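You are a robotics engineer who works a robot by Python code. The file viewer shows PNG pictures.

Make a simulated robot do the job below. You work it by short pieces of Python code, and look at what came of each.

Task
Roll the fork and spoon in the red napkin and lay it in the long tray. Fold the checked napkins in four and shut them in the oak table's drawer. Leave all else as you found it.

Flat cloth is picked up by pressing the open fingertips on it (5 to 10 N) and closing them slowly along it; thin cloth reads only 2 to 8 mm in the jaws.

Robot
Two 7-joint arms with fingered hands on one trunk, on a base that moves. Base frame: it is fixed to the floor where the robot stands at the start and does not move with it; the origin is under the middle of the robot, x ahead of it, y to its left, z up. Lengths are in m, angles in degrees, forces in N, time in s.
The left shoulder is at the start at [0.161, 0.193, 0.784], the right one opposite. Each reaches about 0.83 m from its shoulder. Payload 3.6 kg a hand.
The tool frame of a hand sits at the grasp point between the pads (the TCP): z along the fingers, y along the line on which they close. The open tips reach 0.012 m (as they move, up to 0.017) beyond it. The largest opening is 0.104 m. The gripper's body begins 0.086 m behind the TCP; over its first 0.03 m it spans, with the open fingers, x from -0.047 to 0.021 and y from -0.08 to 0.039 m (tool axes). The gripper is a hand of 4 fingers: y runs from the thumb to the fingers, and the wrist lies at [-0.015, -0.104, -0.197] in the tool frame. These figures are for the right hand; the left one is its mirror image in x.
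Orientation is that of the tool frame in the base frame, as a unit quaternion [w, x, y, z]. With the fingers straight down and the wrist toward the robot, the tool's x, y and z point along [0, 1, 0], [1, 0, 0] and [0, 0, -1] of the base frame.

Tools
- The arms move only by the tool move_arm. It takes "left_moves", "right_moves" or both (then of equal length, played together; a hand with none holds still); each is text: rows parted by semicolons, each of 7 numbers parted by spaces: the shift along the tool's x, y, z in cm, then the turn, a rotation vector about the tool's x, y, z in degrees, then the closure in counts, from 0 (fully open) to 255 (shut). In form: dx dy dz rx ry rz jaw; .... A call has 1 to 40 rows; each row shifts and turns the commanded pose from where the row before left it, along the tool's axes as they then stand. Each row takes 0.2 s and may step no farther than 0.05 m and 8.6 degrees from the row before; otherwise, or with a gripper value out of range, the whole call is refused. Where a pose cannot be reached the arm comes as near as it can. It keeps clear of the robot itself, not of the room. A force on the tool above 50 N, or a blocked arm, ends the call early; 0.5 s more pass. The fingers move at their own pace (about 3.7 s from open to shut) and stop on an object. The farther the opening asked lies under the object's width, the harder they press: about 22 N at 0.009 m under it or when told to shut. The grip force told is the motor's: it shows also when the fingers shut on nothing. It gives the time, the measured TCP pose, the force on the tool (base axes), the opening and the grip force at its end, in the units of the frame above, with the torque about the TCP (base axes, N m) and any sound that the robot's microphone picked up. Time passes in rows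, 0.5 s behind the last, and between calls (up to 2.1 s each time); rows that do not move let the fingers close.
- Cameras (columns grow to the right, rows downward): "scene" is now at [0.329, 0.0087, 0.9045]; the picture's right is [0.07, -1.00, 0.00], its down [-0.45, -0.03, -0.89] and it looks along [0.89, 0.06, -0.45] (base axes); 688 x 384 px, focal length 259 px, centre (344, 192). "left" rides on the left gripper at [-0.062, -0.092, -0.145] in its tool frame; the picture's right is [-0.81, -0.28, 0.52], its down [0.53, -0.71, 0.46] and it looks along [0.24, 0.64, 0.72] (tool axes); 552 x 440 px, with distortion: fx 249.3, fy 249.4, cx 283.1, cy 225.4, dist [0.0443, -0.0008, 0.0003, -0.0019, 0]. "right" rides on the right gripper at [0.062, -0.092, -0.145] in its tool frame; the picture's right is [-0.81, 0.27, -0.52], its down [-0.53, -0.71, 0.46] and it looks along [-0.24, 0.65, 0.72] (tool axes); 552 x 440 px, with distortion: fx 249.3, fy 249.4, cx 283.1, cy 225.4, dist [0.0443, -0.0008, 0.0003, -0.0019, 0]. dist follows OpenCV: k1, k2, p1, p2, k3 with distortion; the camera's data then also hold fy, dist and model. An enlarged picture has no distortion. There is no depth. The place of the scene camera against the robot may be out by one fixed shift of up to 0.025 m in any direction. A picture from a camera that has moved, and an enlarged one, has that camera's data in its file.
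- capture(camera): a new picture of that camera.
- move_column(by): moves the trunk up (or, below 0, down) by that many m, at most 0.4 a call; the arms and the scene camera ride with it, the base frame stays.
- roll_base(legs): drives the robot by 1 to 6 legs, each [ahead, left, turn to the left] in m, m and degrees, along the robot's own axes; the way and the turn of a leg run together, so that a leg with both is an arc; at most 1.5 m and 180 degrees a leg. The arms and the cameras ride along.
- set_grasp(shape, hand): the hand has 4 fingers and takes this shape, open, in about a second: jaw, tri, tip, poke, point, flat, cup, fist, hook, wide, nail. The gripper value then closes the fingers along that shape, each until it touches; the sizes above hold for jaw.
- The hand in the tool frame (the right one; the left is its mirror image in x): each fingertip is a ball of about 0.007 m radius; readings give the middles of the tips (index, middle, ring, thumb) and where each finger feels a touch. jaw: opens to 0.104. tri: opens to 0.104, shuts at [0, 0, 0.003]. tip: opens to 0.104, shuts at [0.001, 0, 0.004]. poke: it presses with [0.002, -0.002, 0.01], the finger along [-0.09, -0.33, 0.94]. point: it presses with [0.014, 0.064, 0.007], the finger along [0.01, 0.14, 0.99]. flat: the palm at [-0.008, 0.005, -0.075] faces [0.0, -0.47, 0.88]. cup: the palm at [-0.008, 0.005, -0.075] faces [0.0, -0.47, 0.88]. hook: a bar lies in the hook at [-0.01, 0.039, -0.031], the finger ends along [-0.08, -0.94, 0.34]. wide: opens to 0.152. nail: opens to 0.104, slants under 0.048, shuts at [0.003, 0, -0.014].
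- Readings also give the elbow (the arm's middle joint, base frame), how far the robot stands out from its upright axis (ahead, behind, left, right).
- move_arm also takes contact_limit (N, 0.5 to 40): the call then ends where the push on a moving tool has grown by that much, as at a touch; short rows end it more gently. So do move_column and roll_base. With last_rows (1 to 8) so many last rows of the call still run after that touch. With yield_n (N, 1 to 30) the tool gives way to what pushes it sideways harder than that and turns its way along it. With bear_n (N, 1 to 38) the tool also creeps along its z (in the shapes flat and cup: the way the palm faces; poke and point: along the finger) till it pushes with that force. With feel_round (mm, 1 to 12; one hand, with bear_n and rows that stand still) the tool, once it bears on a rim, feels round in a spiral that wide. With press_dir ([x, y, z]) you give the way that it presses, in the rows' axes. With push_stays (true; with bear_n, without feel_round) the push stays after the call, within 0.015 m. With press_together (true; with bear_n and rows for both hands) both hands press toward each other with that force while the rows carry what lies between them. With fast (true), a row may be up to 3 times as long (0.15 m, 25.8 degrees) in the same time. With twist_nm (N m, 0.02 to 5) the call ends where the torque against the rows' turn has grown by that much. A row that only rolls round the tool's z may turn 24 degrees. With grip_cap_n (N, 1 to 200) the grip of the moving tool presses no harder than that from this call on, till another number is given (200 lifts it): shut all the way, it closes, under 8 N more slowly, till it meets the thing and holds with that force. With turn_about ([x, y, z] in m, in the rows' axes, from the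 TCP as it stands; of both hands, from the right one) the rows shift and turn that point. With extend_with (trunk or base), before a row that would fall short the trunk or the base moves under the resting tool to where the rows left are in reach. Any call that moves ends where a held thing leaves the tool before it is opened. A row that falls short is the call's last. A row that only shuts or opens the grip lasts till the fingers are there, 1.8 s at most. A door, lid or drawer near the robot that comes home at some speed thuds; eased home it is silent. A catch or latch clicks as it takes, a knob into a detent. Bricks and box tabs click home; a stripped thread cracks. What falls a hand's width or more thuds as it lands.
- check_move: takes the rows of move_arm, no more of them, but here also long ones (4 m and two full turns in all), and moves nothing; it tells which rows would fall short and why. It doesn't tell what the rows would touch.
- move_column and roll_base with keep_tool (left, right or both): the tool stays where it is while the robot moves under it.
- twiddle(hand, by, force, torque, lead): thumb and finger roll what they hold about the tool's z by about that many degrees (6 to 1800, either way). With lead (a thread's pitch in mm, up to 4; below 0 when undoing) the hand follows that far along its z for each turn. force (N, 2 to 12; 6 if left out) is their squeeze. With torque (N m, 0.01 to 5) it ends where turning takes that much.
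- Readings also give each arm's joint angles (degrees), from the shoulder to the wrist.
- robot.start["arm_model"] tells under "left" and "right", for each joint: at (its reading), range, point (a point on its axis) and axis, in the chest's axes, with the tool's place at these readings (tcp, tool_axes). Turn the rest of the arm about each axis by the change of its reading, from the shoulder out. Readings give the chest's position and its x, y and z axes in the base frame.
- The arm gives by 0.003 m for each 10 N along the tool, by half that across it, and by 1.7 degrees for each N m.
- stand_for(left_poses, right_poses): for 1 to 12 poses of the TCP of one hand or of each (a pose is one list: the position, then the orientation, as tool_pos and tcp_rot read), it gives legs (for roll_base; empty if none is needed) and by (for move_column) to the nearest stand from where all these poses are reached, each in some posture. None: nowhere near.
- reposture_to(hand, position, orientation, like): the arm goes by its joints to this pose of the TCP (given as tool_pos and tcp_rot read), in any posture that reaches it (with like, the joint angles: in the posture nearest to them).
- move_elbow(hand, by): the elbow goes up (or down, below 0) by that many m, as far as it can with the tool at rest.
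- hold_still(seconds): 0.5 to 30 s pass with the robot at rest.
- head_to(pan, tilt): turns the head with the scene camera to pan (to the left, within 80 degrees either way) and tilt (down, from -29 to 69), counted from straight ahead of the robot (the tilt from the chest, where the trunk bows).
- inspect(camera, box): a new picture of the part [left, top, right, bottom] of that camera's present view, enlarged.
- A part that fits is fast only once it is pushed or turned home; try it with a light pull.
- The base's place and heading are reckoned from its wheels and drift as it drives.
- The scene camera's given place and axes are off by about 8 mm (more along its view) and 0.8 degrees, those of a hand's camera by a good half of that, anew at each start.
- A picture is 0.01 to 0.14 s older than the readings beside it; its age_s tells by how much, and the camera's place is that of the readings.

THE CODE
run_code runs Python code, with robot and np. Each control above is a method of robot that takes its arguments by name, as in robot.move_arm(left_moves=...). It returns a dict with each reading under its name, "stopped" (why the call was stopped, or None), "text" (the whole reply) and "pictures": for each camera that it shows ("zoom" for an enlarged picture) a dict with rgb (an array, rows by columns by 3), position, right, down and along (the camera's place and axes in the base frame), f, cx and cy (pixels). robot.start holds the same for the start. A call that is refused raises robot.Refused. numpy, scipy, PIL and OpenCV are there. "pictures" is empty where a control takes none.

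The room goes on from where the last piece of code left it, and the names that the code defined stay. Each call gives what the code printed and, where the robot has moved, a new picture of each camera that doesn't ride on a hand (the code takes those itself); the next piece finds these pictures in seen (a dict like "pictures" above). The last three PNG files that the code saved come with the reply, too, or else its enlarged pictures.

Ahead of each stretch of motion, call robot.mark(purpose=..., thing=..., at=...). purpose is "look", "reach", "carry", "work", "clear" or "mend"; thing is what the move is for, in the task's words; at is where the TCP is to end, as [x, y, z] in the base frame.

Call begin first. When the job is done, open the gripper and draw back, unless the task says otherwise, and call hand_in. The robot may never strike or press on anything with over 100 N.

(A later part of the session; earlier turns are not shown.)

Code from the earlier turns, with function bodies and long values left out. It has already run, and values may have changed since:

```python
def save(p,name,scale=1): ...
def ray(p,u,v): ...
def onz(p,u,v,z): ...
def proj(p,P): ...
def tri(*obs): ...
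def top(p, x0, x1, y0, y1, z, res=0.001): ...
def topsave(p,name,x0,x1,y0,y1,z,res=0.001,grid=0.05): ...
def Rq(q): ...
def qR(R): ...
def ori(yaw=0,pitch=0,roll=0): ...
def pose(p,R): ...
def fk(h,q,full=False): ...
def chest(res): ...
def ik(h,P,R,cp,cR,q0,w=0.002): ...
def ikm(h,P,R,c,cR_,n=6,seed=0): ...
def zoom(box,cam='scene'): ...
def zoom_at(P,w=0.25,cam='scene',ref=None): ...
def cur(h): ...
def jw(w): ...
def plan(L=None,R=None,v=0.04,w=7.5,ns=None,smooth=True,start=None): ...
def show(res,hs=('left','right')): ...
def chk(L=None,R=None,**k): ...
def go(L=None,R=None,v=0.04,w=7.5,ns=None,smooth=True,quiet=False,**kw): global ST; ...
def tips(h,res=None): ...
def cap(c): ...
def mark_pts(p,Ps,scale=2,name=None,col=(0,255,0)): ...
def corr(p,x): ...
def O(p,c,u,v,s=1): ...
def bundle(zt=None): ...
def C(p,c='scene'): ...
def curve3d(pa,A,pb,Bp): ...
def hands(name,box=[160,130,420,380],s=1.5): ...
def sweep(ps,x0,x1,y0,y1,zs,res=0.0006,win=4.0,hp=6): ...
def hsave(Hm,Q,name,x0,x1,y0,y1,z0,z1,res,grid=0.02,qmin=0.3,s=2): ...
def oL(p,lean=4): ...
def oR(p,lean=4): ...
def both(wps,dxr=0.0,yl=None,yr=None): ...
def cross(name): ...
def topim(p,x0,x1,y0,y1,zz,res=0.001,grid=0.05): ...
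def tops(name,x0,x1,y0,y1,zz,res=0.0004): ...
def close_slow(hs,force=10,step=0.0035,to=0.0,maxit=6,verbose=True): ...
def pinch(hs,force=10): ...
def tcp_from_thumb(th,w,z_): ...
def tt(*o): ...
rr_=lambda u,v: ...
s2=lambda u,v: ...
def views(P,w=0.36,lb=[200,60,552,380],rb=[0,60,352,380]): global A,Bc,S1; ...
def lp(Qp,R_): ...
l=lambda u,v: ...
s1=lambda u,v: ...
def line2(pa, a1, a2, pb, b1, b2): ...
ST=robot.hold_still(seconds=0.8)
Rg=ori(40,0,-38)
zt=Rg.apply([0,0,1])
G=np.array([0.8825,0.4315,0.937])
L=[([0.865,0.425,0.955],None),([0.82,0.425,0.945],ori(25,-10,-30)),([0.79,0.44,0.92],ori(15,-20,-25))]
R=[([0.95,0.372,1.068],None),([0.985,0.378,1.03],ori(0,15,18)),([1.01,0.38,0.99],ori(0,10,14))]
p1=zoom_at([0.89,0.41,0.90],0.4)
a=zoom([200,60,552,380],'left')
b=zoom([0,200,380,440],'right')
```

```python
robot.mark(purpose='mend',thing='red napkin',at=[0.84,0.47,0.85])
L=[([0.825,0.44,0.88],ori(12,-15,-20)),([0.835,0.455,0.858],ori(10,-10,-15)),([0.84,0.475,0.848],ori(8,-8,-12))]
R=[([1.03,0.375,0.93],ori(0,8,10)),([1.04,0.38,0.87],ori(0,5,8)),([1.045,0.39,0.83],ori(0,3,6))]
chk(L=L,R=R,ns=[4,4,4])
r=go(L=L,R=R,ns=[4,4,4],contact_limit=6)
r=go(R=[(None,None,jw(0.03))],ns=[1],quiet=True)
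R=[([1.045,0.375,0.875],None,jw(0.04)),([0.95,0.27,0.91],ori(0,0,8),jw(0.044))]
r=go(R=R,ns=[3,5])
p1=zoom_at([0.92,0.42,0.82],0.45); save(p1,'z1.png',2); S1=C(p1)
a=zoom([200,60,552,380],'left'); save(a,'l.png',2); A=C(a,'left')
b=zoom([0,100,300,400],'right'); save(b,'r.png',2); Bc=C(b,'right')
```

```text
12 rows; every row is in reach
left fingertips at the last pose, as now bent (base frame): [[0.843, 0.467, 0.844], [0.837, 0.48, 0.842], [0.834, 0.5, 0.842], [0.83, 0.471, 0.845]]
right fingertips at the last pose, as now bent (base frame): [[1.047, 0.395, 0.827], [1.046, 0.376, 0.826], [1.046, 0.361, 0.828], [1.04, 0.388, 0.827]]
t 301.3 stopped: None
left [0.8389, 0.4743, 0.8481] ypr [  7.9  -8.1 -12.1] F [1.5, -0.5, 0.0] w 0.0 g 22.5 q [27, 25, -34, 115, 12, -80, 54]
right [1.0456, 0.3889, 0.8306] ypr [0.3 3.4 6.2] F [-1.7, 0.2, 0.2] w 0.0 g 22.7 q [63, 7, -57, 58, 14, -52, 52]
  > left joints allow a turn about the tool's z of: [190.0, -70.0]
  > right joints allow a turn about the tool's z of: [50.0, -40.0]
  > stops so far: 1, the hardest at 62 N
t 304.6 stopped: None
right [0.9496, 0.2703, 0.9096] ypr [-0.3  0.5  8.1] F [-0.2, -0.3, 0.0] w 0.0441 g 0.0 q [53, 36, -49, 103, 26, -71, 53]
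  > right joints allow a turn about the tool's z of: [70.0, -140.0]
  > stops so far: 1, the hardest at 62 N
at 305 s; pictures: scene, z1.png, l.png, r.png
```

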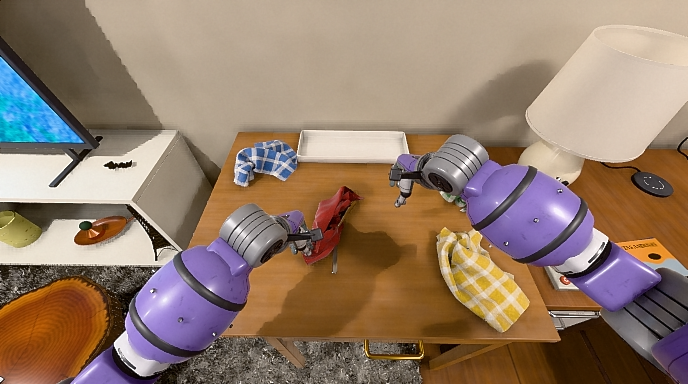

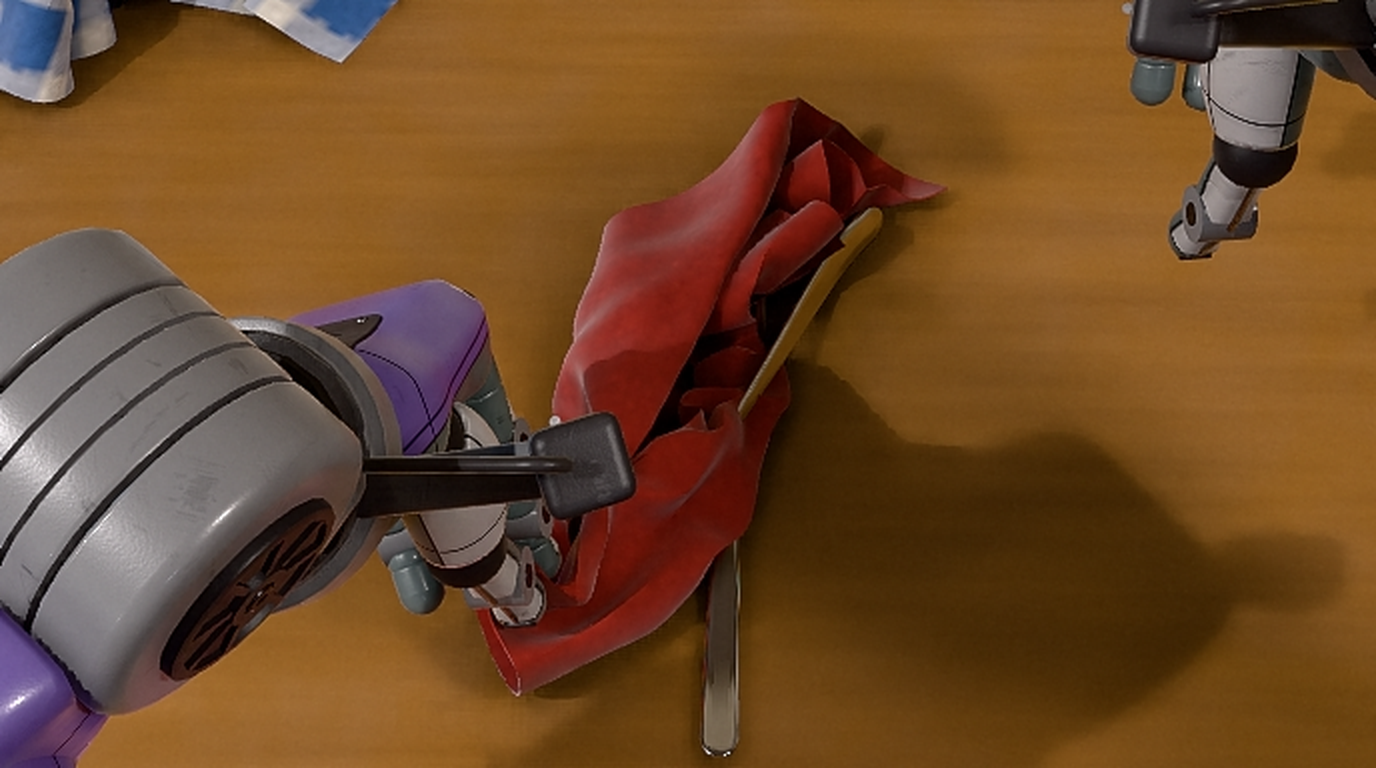

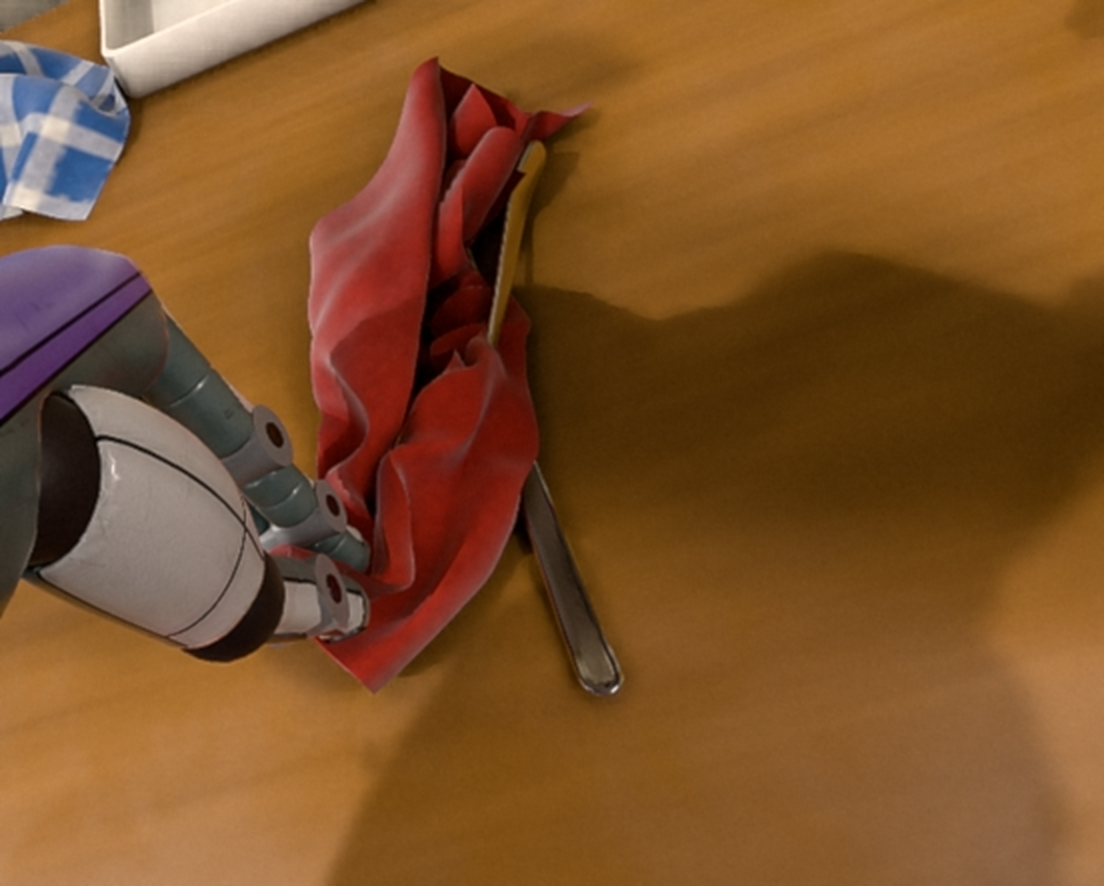

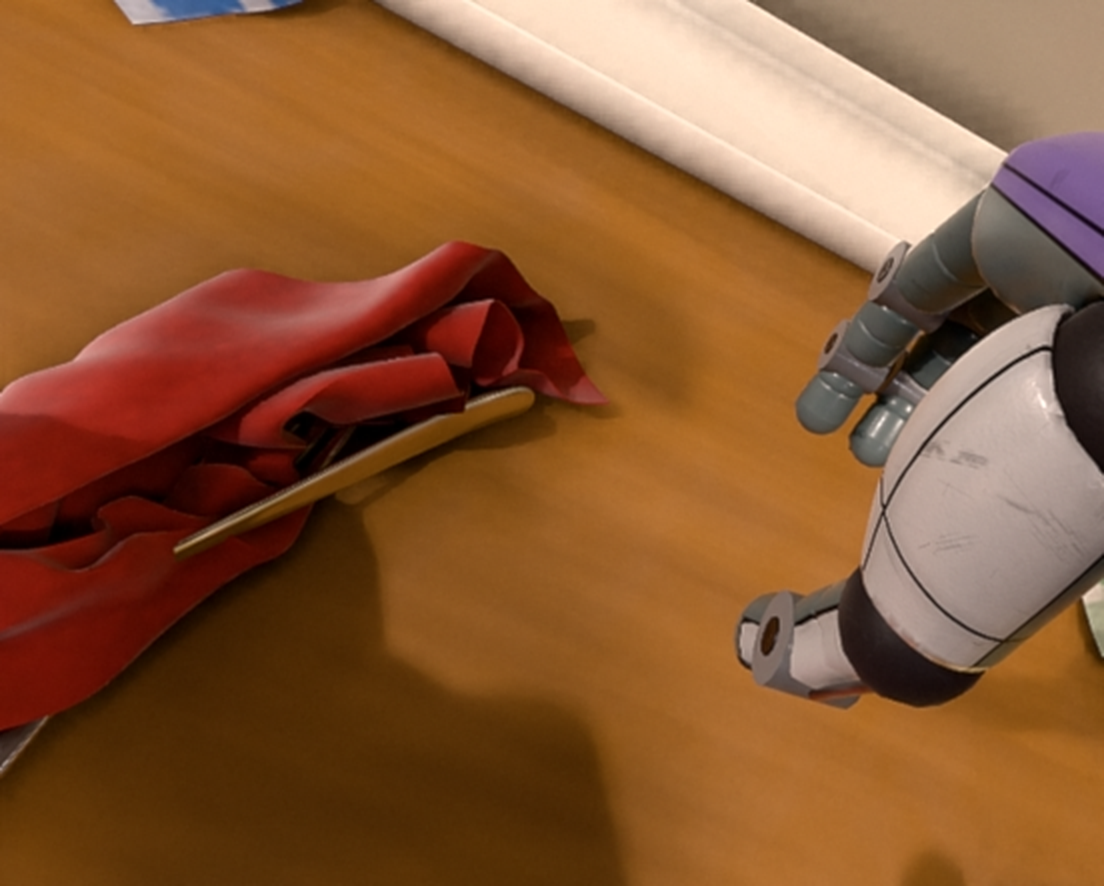

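```python
robot.mark(purpose='mend',thing='red napkin corner',at=[0.86,0.40,0.875])
L=[([0.843,0.46,0.875],ori(8,-8,-14)),([0.85,0.43,0.887],ori(6,-10,-20)),([0.862,0.40,0.875],ori(4,-12,-25))]
r=go(L=L,ns=[3,3,3])
p1=zoom_at([0.90,0.42,0.82],0.4); save(p1,'z1.png',2); S1=C(p1)
a=zoom([160,100,500,400],'left'); save(a,'l.png',2); A=C(a,'left')
b=zoom([0,100,300,400],'right'); save(b,'r.png',2); Bc=C(b,'right')
```

```text
t 306.8 stopped: None
left [0.862, 0.4002, 0.8749] ypr [  4.  -11.9 -24.9] F [0.5, 0.8, 0.1] w 0.0 g 22.1 q [32, 18, -33, 109, 21, -78, 54]
  > left joints allow a turn about the tool's z of: [200.0, -60.0]
  > stops so far: 1, the hardest at 62 N
at 307 s; pictures: scene, z1.png, l.png, r.png
```

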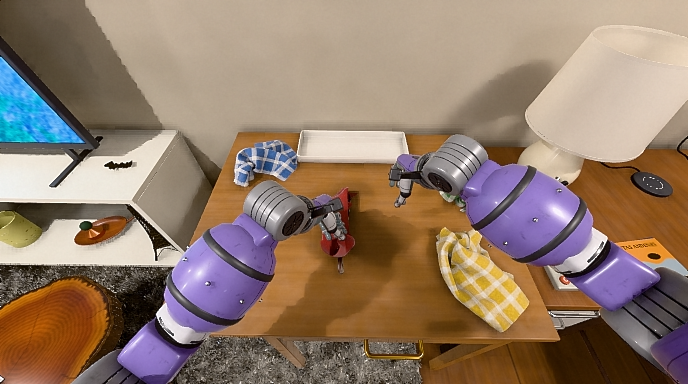

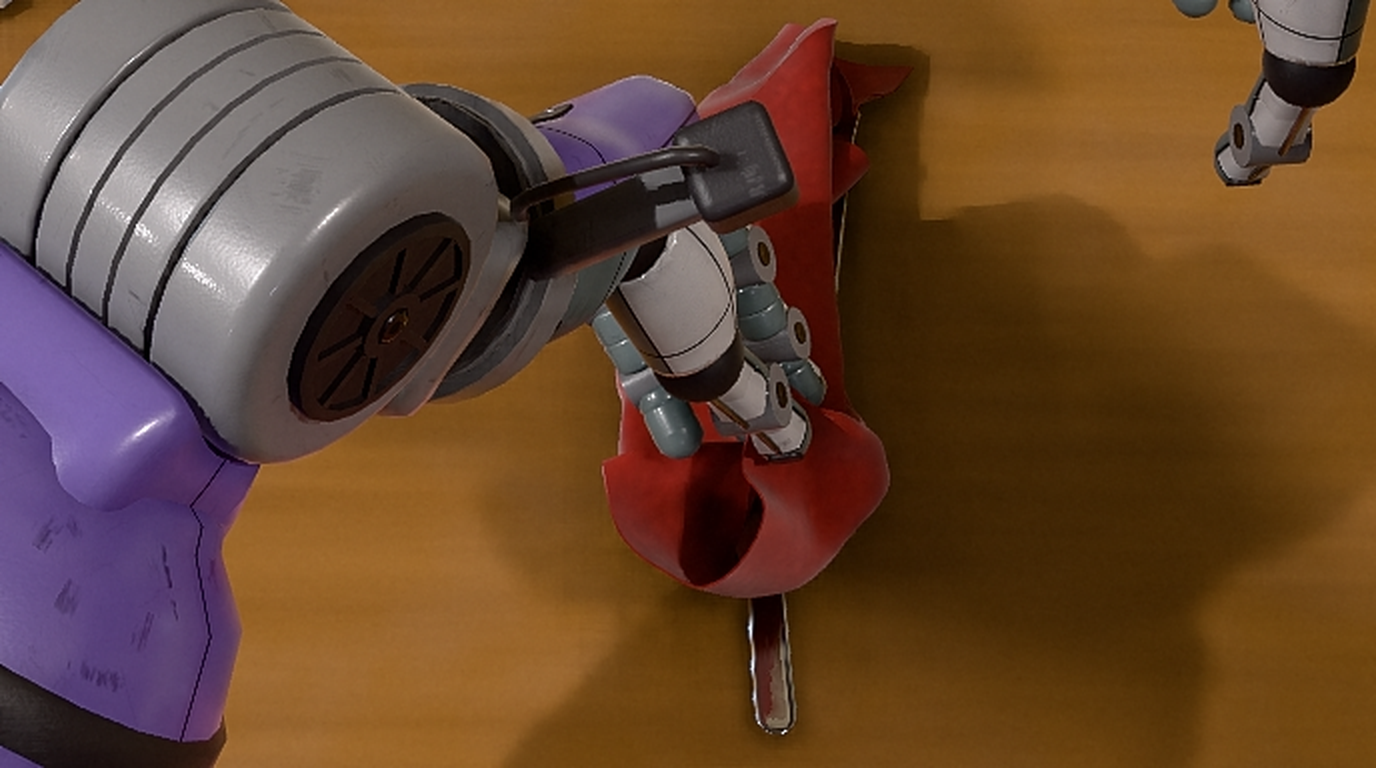

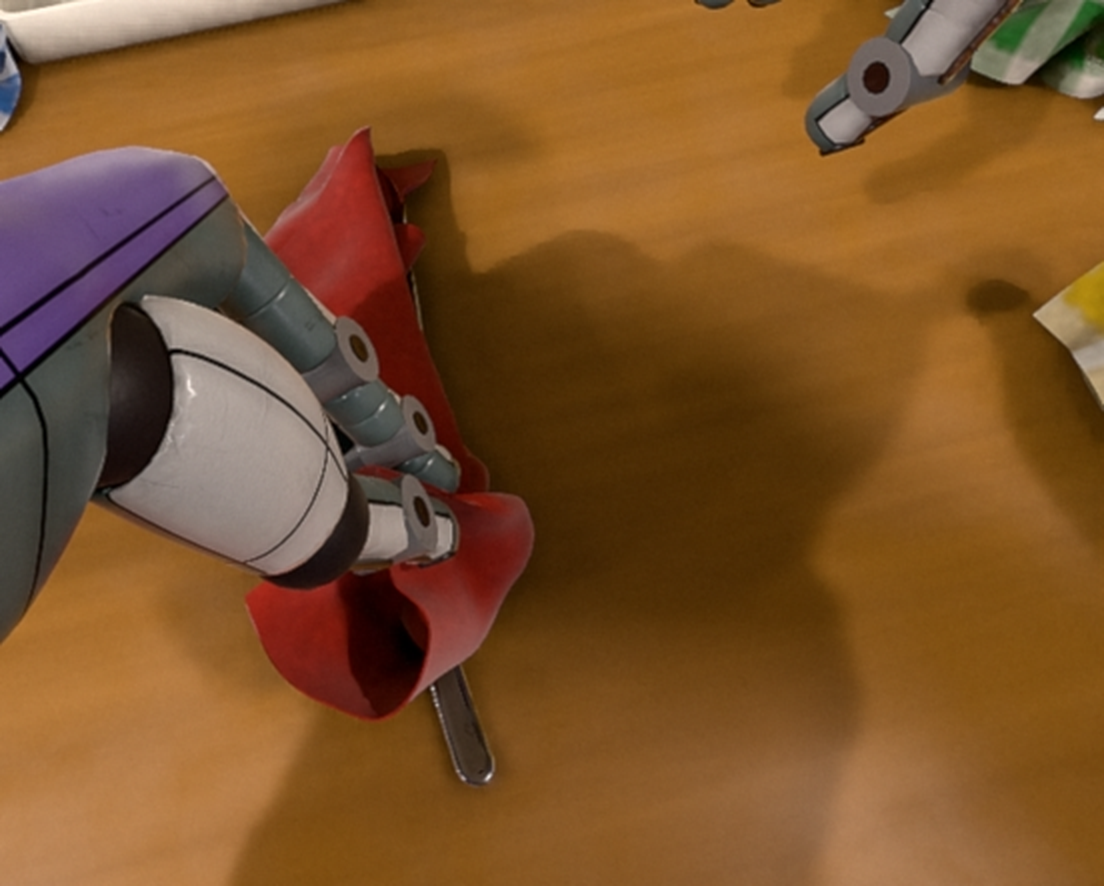

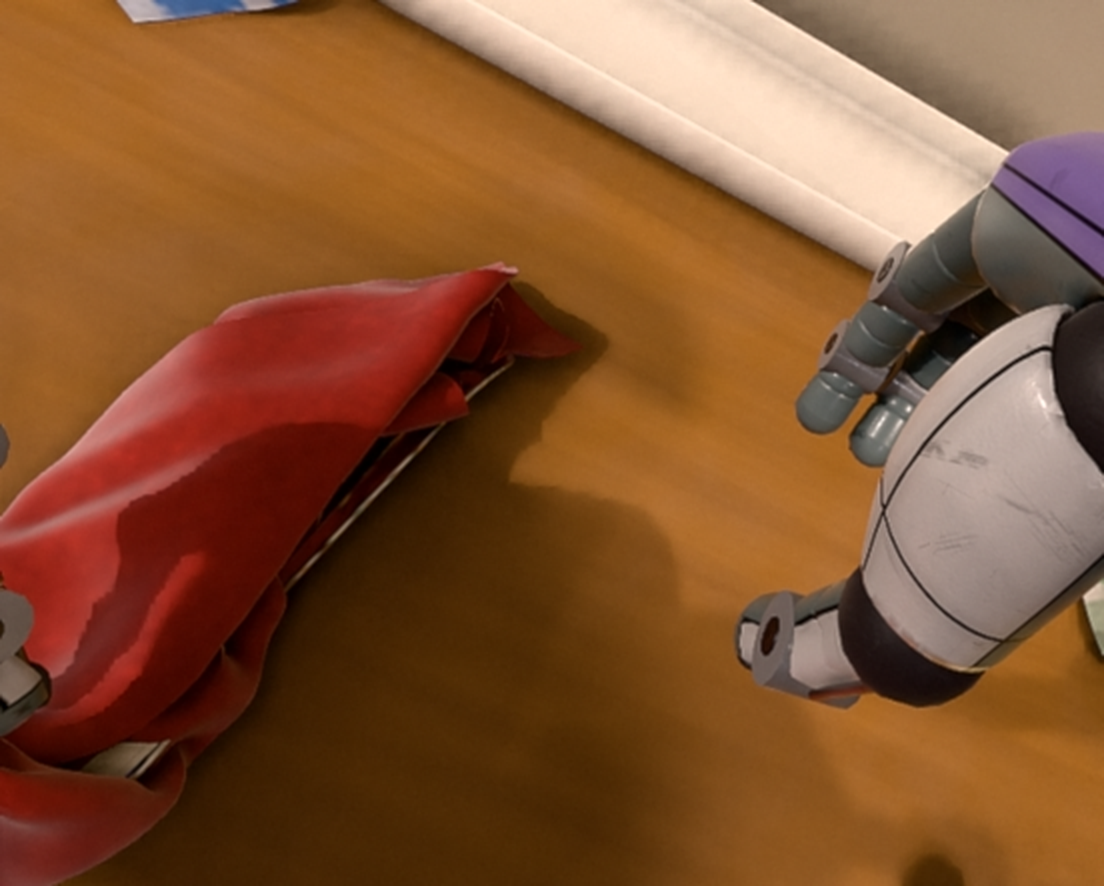

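```python
robot.mark(purpose='mend',thing='red napkin corner',at=[0.93,0.43,1.04])
L=[([0.89,0.41,0.94],ori(4,-3,-28)),([0.93,0.43,1.04],ori(4,10,-32))]
R=[([0.93,0.25,0.92],ori(0,5,14)),([0.90,0.24,0.94],ori(0,10,25))]
chk(L=L,R=R,ns=[5,7])
r=go(L=L,R=R,ns=[5,7])
ST=robot.hold_still(seconds=0.8)
p1=zoom_at([0.93,0.42,0.93],0.45); save(p1,'z1.png',2); S1=C(p1)
a=zoom([160,180,500,440],'left'); save(a,'l.png',2); A=C(a,'left')
b=zoom([0,60,300,360],'right'); save(b,'r.png',2); Bc=C(b,'right')
```

```text
12 rows; every row is in reach
left fingertips at the last pose, as now bent (base frame): [[0.935, 0.422, 1.04], [0.931, 0.434, 1.032], [0.931, 0.453, 1.026], [0.923, 0.427, 1.036]]
right fingertips at the last pose, as now bent (base frame): [[0.929, 0.247, 0.944], [0.93, 0.232, 0.937], [0.931, 0.215, 0.934], [0.871, 0.241, 0.932]]
t 309.9 stopped: None
left [0.9304, 0.4306, 1.0398] ypr [  4.4  10.  -32.3] F [0.2, -0.2, -0.7] w 0.0 g 22.0 q [40, 22, -25, 121, 25, -75, 52]
right [0.9005, 0.2398, 0.9403] ypr [ 0.2 10.1 25.2] F [-0.5, -0.5, 0.3] w 0.0442 g 0.1 q [35, 54, -38, 118, 31, -45, 60]
  > left joints allow a turn about the tool's z of: [220.0, -50.0]
  > right joints allow a turn about the tool's z of: [130.0, -30.0]
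  > stops so far: 1, the hardest at 62 N
at 312 s; pictures: scene, z1.png, l.png, r.png
```

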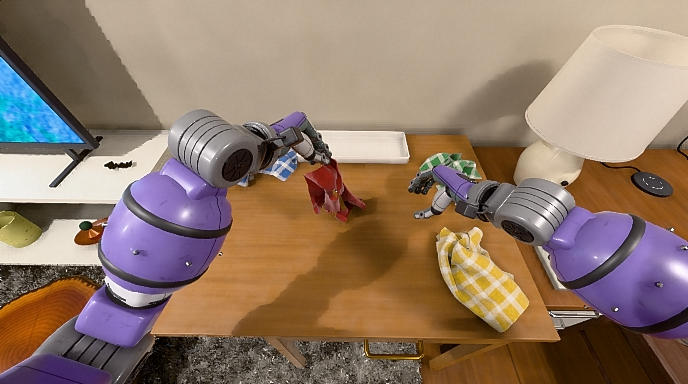

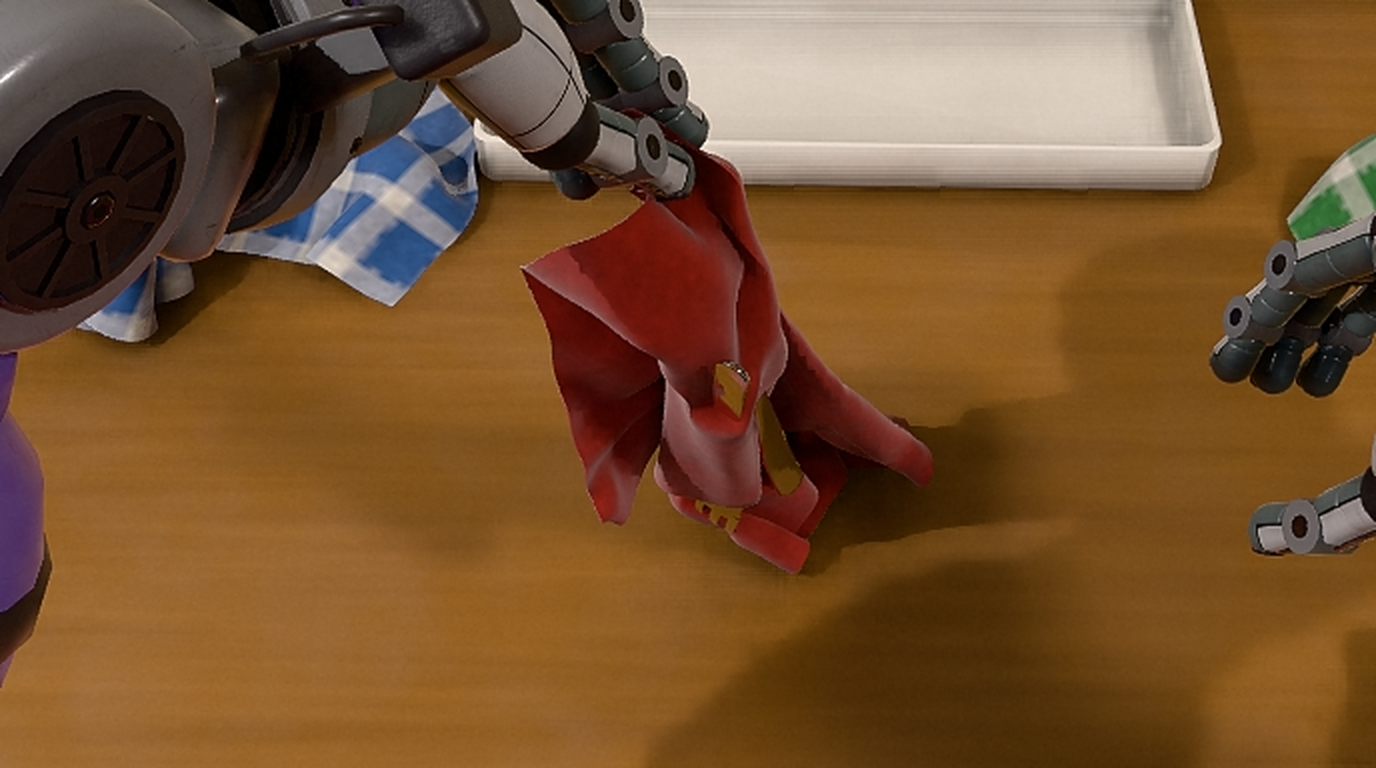

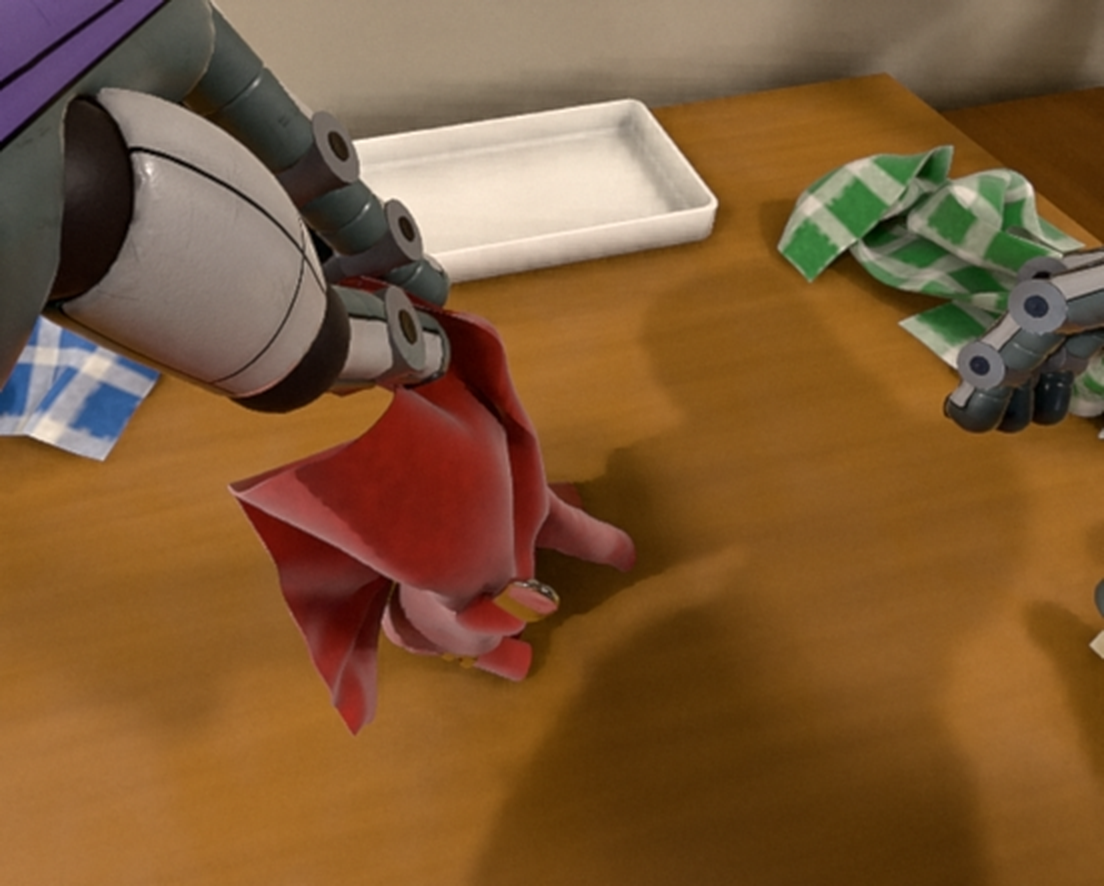

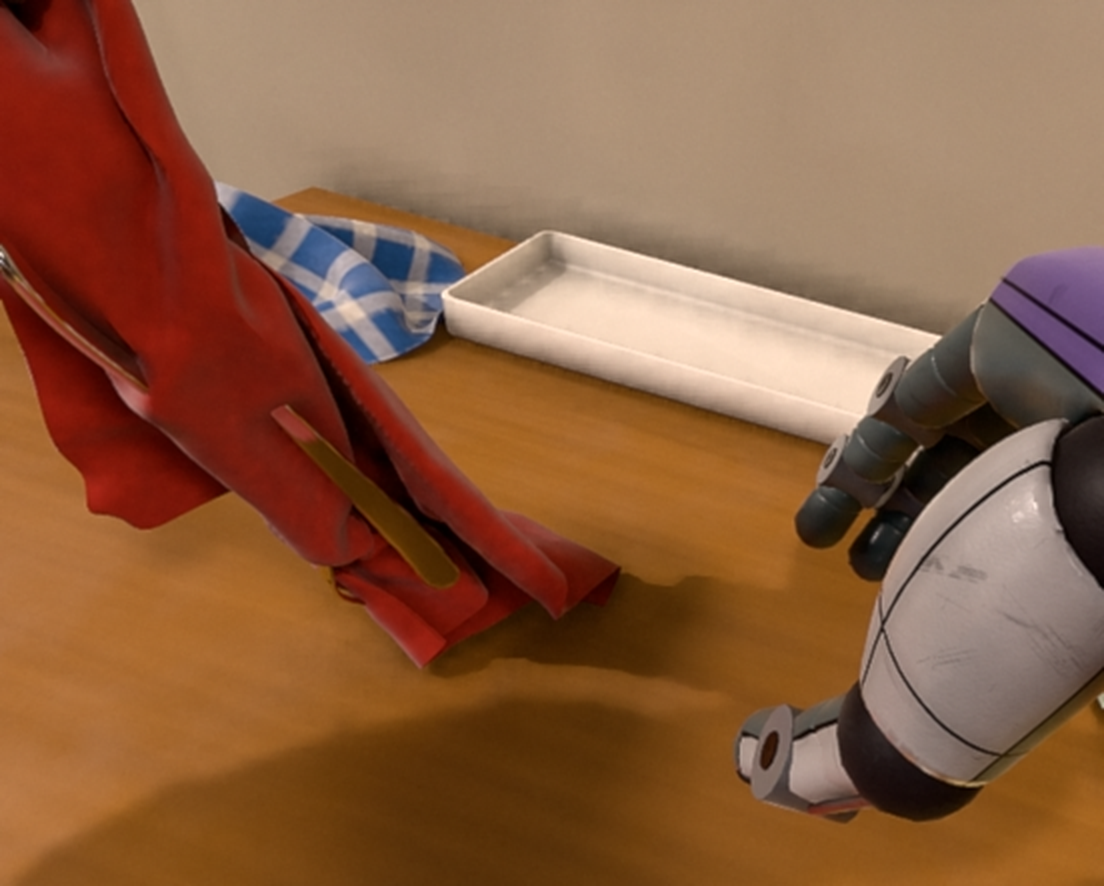

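```python
p1=zoom([312,188,372,228],'scene'); save(p1,'z1.png',2); S1=C(p1)
b=zoom([20,140,190,300],'right'); save(b,'r.png',2); Bc=C(b,'right')
a=zoom([230,310,380,430],'left'); save(a,'l.png',1.6); A=C(a,'left')
```

```text
at 312 s; pictures: z1.png, r.png, l.png
```

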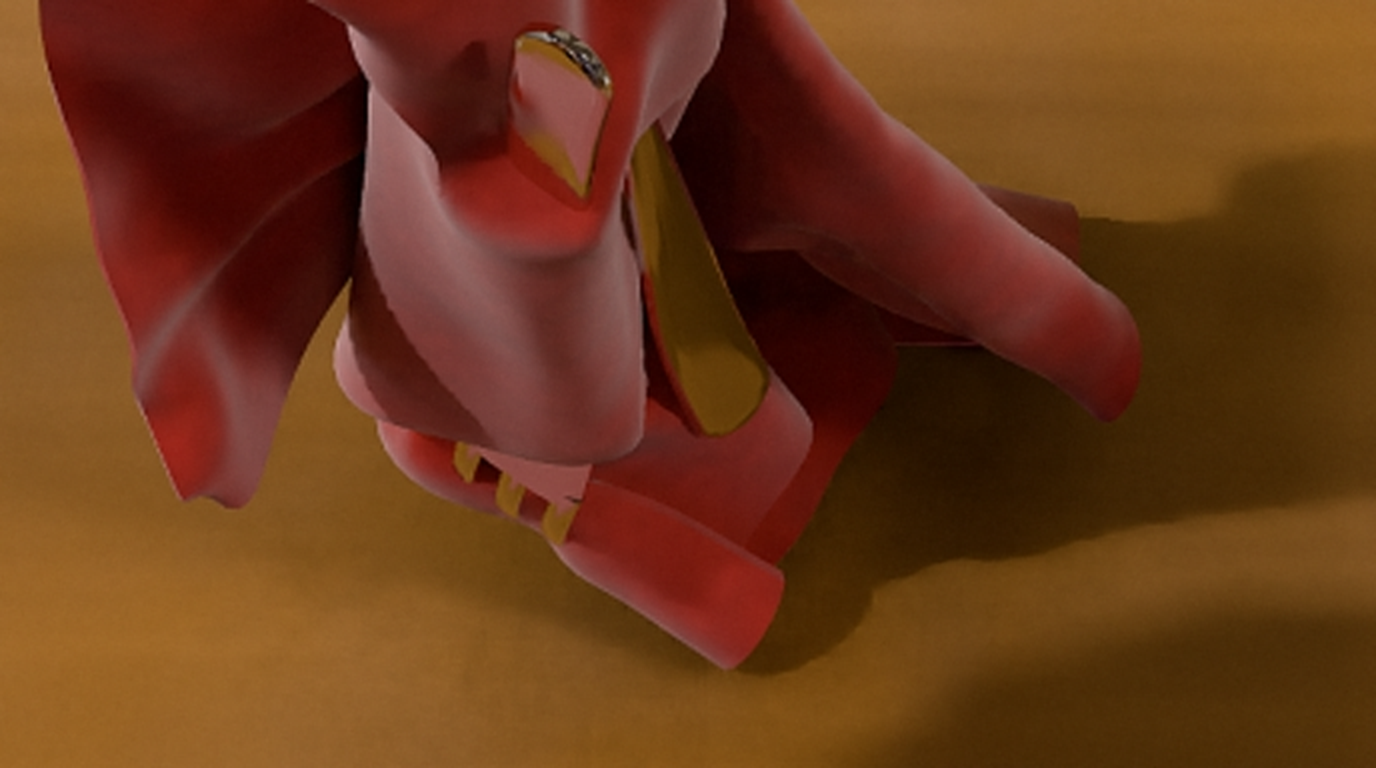

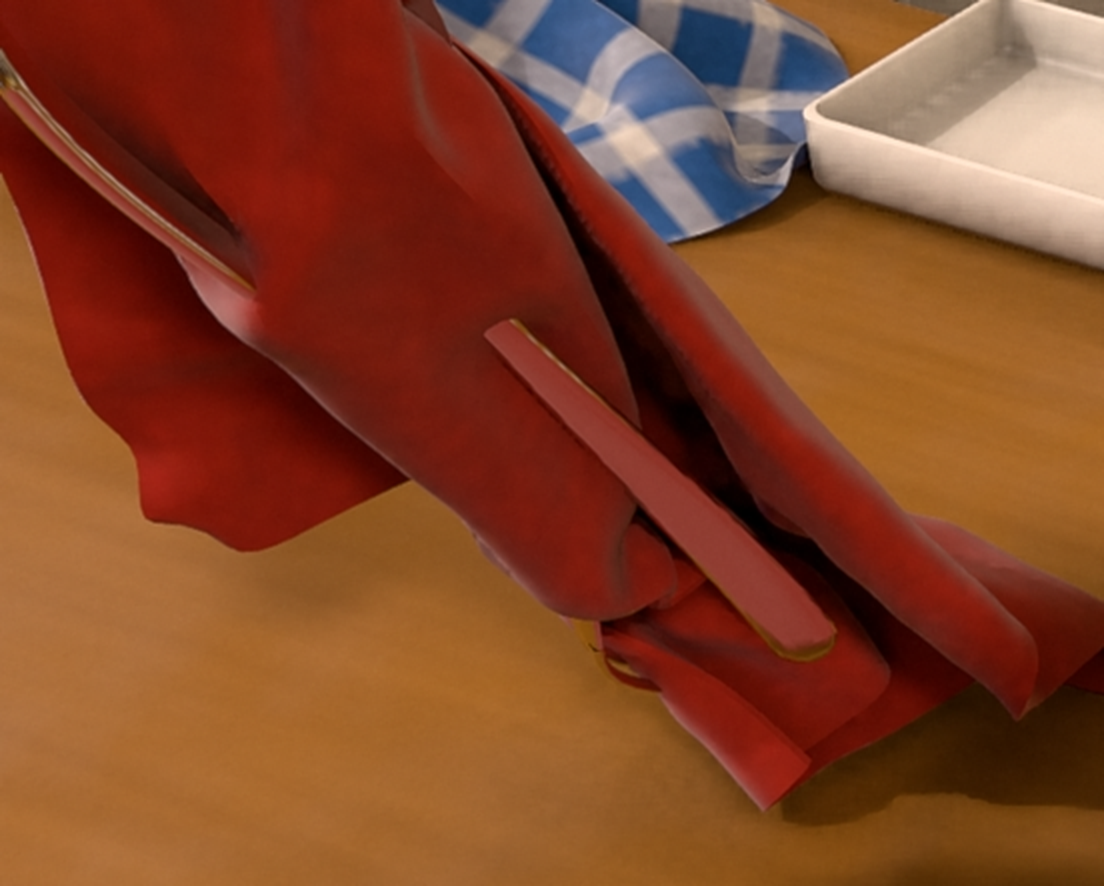

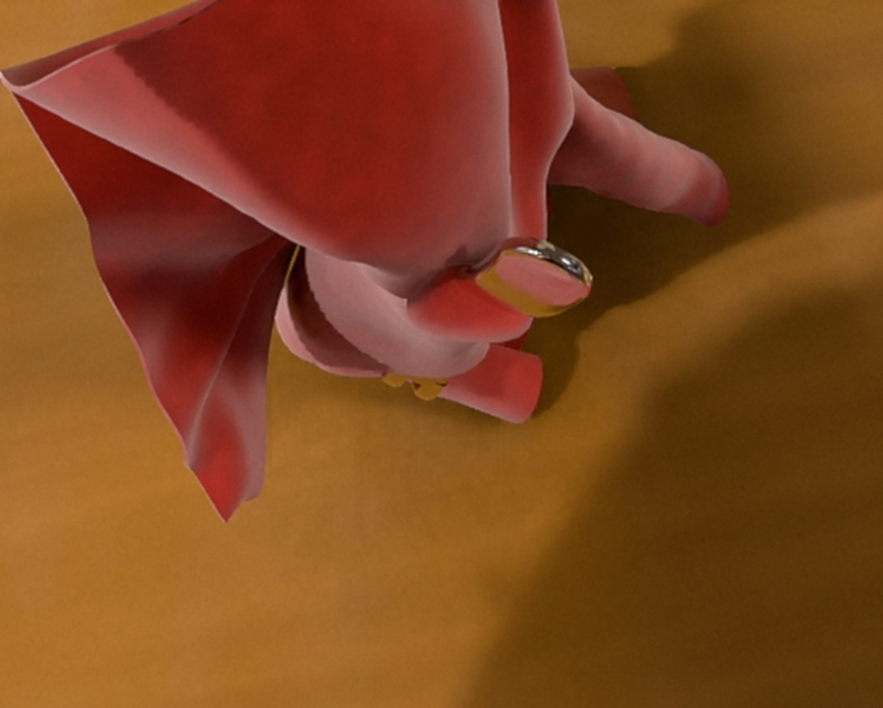

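```python
rr_=lambda u,v:(Bc,u/2,v/2); s1=lambda u,v:(S1,u/2,v/2); l=lambda u,v:(A,u/1.6,v/1.6)
print('tip',tt(s1(733,668),rr_(766,808),l(526,422)))
print('tip2',tt(s1(783,572),rr_(810,762),l(541,358)))
print('tine entry',tt(s1(560,543),rr_(658,690)))
print('head base',tt(s1(590,466),rr_(600,623)))
print('spoon end',tt(s1(735,428),rr_(815,657)))
print('fork end',tt(s1(565,45),l(550,252)))
print('far piece',tt(s1(1112,420),rr_(1018,718),l(716,224)))
print('mid fold',tt(s1(811,440),rr_(888,685)))
print('left hang',tt(s1(185,498),l(227,521)))
```

```text
tip ([0.9338, 0.3901, 0.8069], [0.0013, 0.0003, 0.0011])
tip2 ([0.9424, 0.3838, 0.8161], [0.0008, 0.0004, 0.0008])
tine entry ([0.9391, 0.4141, 0.8284], [0.0004, 0.0004])
head base ([0.9285, 0.4093, 0.861], [0.0004, 0.0004])
spoon end ([0.9575, 0.3911, 0.829], [0.0006, 0.0006])
fork end ([0.8868, 0.4083, 0.9924], [0.0002, 0.0002])
far piece ([0.9525, 0.3404, 0.8378], [0.0011, 0.0002, 0.0009])
mid fold ([0.9651, 0.3806, 0.816], [0.0008, 0.0008])
left hang ([0.9001, 0.4549, 0.8943], [0.0004, 0.0004])
at 312 s; pictures: none, as the robot has not moved
```

```python
robot.mark(purpose='mend',thing='red napkin corner',at=[0.945,0.44,1.09])
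r=go(L=[([0.945,0.44,1.09],ori(4,14,-32))],ns=[8])
ST=robot.hold_still(seconds=1.0)
p1=zoom([295,160,395,230],'scene'); save(p1,'z1.png',2); S1=C(p1)
b=zoom([0,80,220,300],'right'); save(b,'r.png',2); Bc=C(b,'right')
```

```text
t 313.4 stopped: None
left [0.9448, 0.4391, 1.0898] ypr [  4.   13.8 -32. ] F [0.0, 0.4, -0.7] w 0.0 g 22.6 q [46, 22, -23, 122, 27, -78, 51]
  > left joints allow a turn about the tool's z of: [220.0, -50.0]
  > stops so far: 1, the hardest at 62 N
at 314 s; pictures: scene, z1.png, r.png
```

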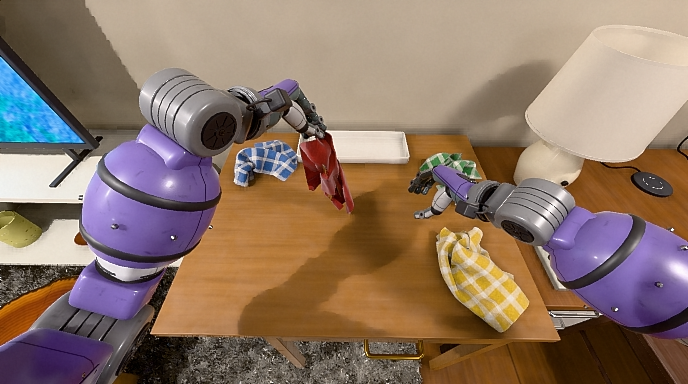

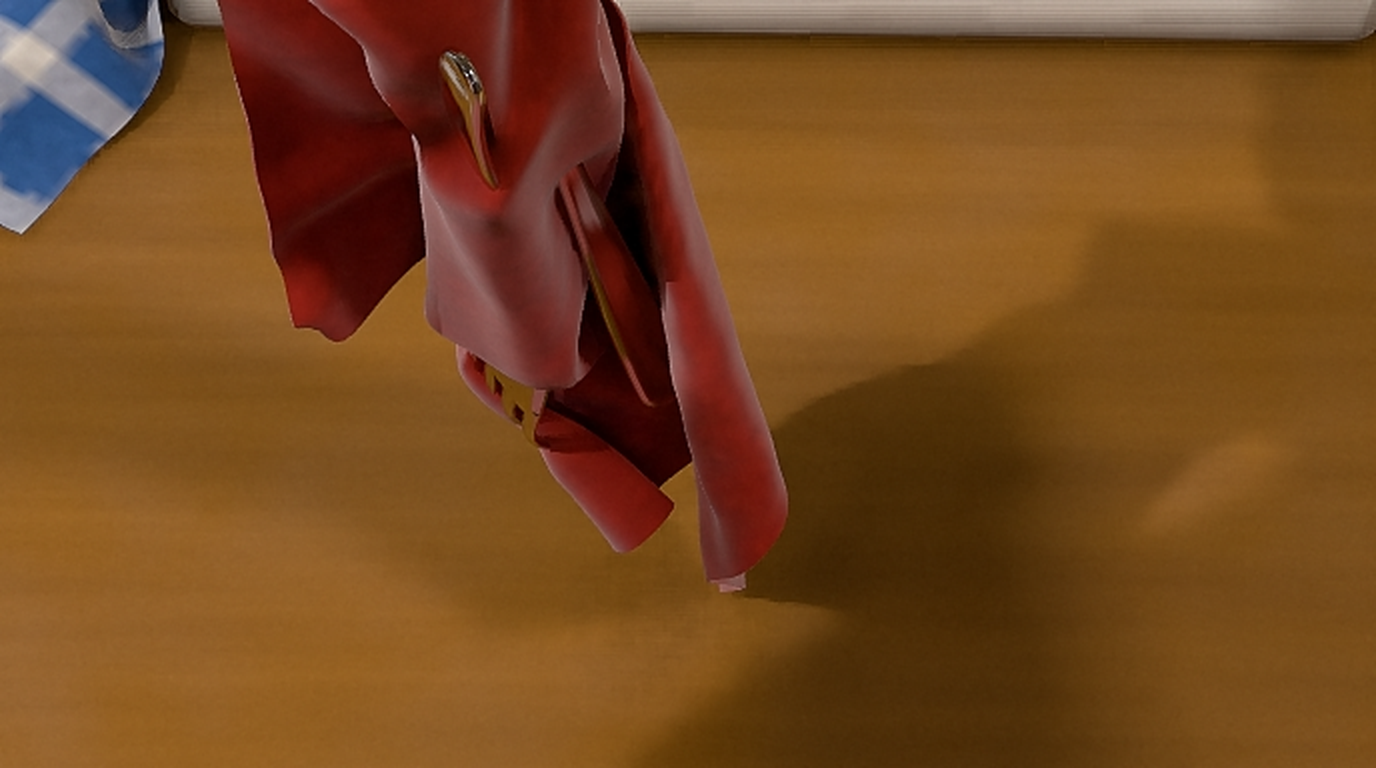

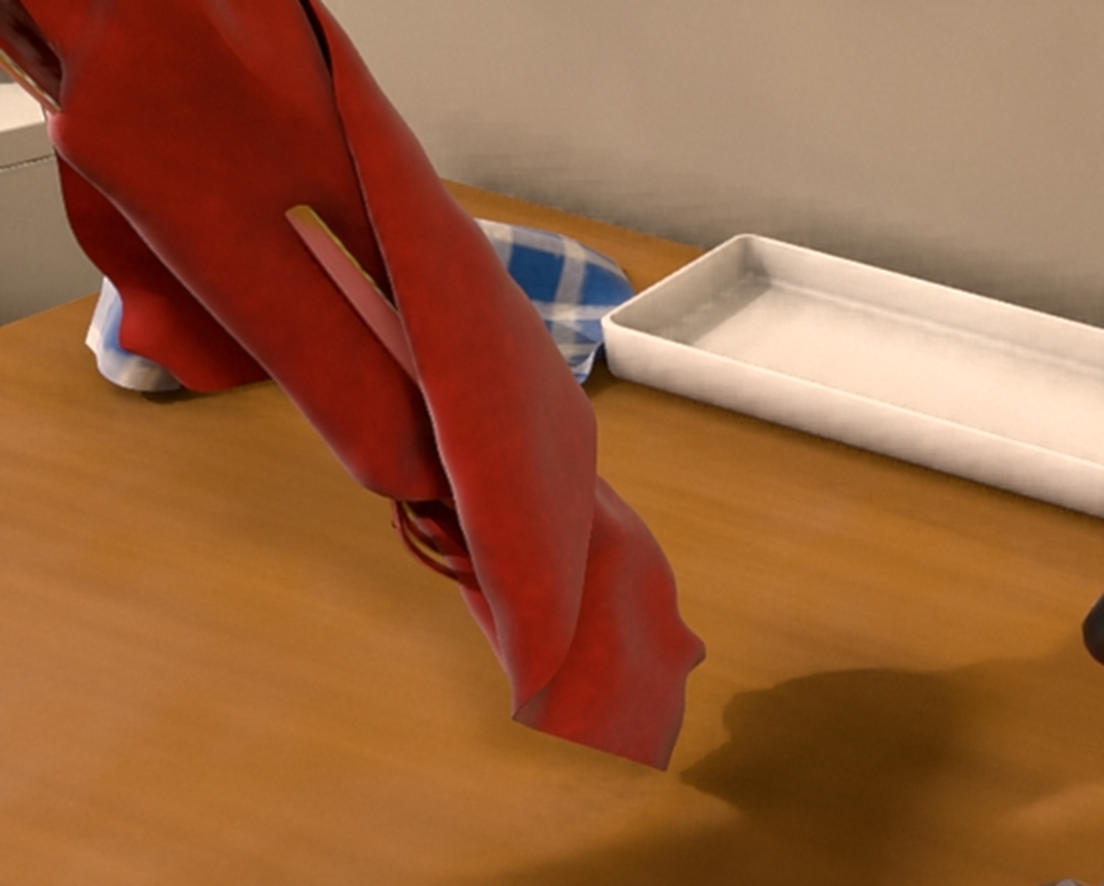

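```python
Rh=ori(-40,0,65); zt=Rh.apply([0,0,1]); print(zt, Rh.apply([0,1,0]))
G=np.array([0.945,0.40,0.865]); P=G-0.075*zt
robot.mark(purpose='mend',thing='red napkin corner',at=G.tolist())
R=[(P,Rh,jw(0.034))]
chk(R=R,ns=[9])
print('wrist',P+Rh.apply([-0.015,-0.104,-0.197]),'cam',P+Rh.apply([0.062,-0.092,-0.145]))
```

```text
[ 0.5826  0.6943 -0.4226] [ 0.766  -0.6428 -0.    ]
9 rows; every row is in reach
right fingertips at the last pose, as now bent (base frame): [[0.928, 0.334, 0.9], [0.923, 0.329, 0.884], [0.916, 0.321, 0.872], [0.88, 0.37, 0.895]]
wrist [0.7028 0.2732 0.9664] cam [0.7632 0.3265 1.0142]
at 314 s; pictures: scene
```

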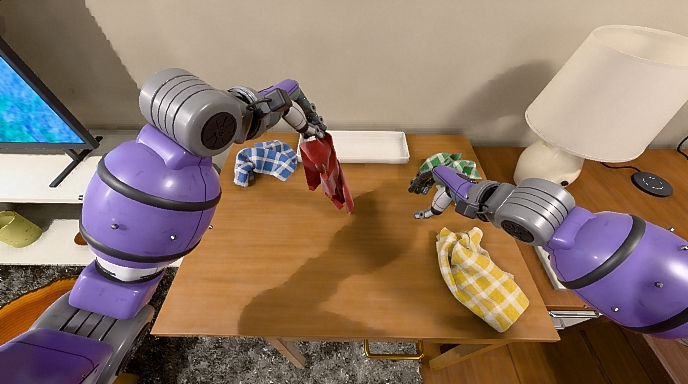

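```python
r=go(R=R,ns=[9]); print(ST['right_elbow'])
p1=zoom([305,170,385,225],'scene'); save(p1,'z1.png',2); S1=C(p1)
b=zoom([120,150,340,340],'right'); save(b,'r.png',2); Bc=C(b,'right')
a=zoom([200,280,400,440],'left'); save(a,'l.png',1.6); A=C(a,'left')
```

```text
t 316.7 stopped: None
right [0.9013, 0.3486, 0.896] ypr [-40.1  -0.2  64.6] F [-0.3, -0.7, -0.4] w 0.0353 g 0.1 q [6, 5, -19, 109, -18, -29, 94]
  > right joints allow a turn about the tool's z of: [20.0, -300.0]
  > stops so far: 1, the hardest at 62 N
[0.43, 0.177, 0.959]
at 317 s; pictures: scene, z1.png, r.png, l.png
```

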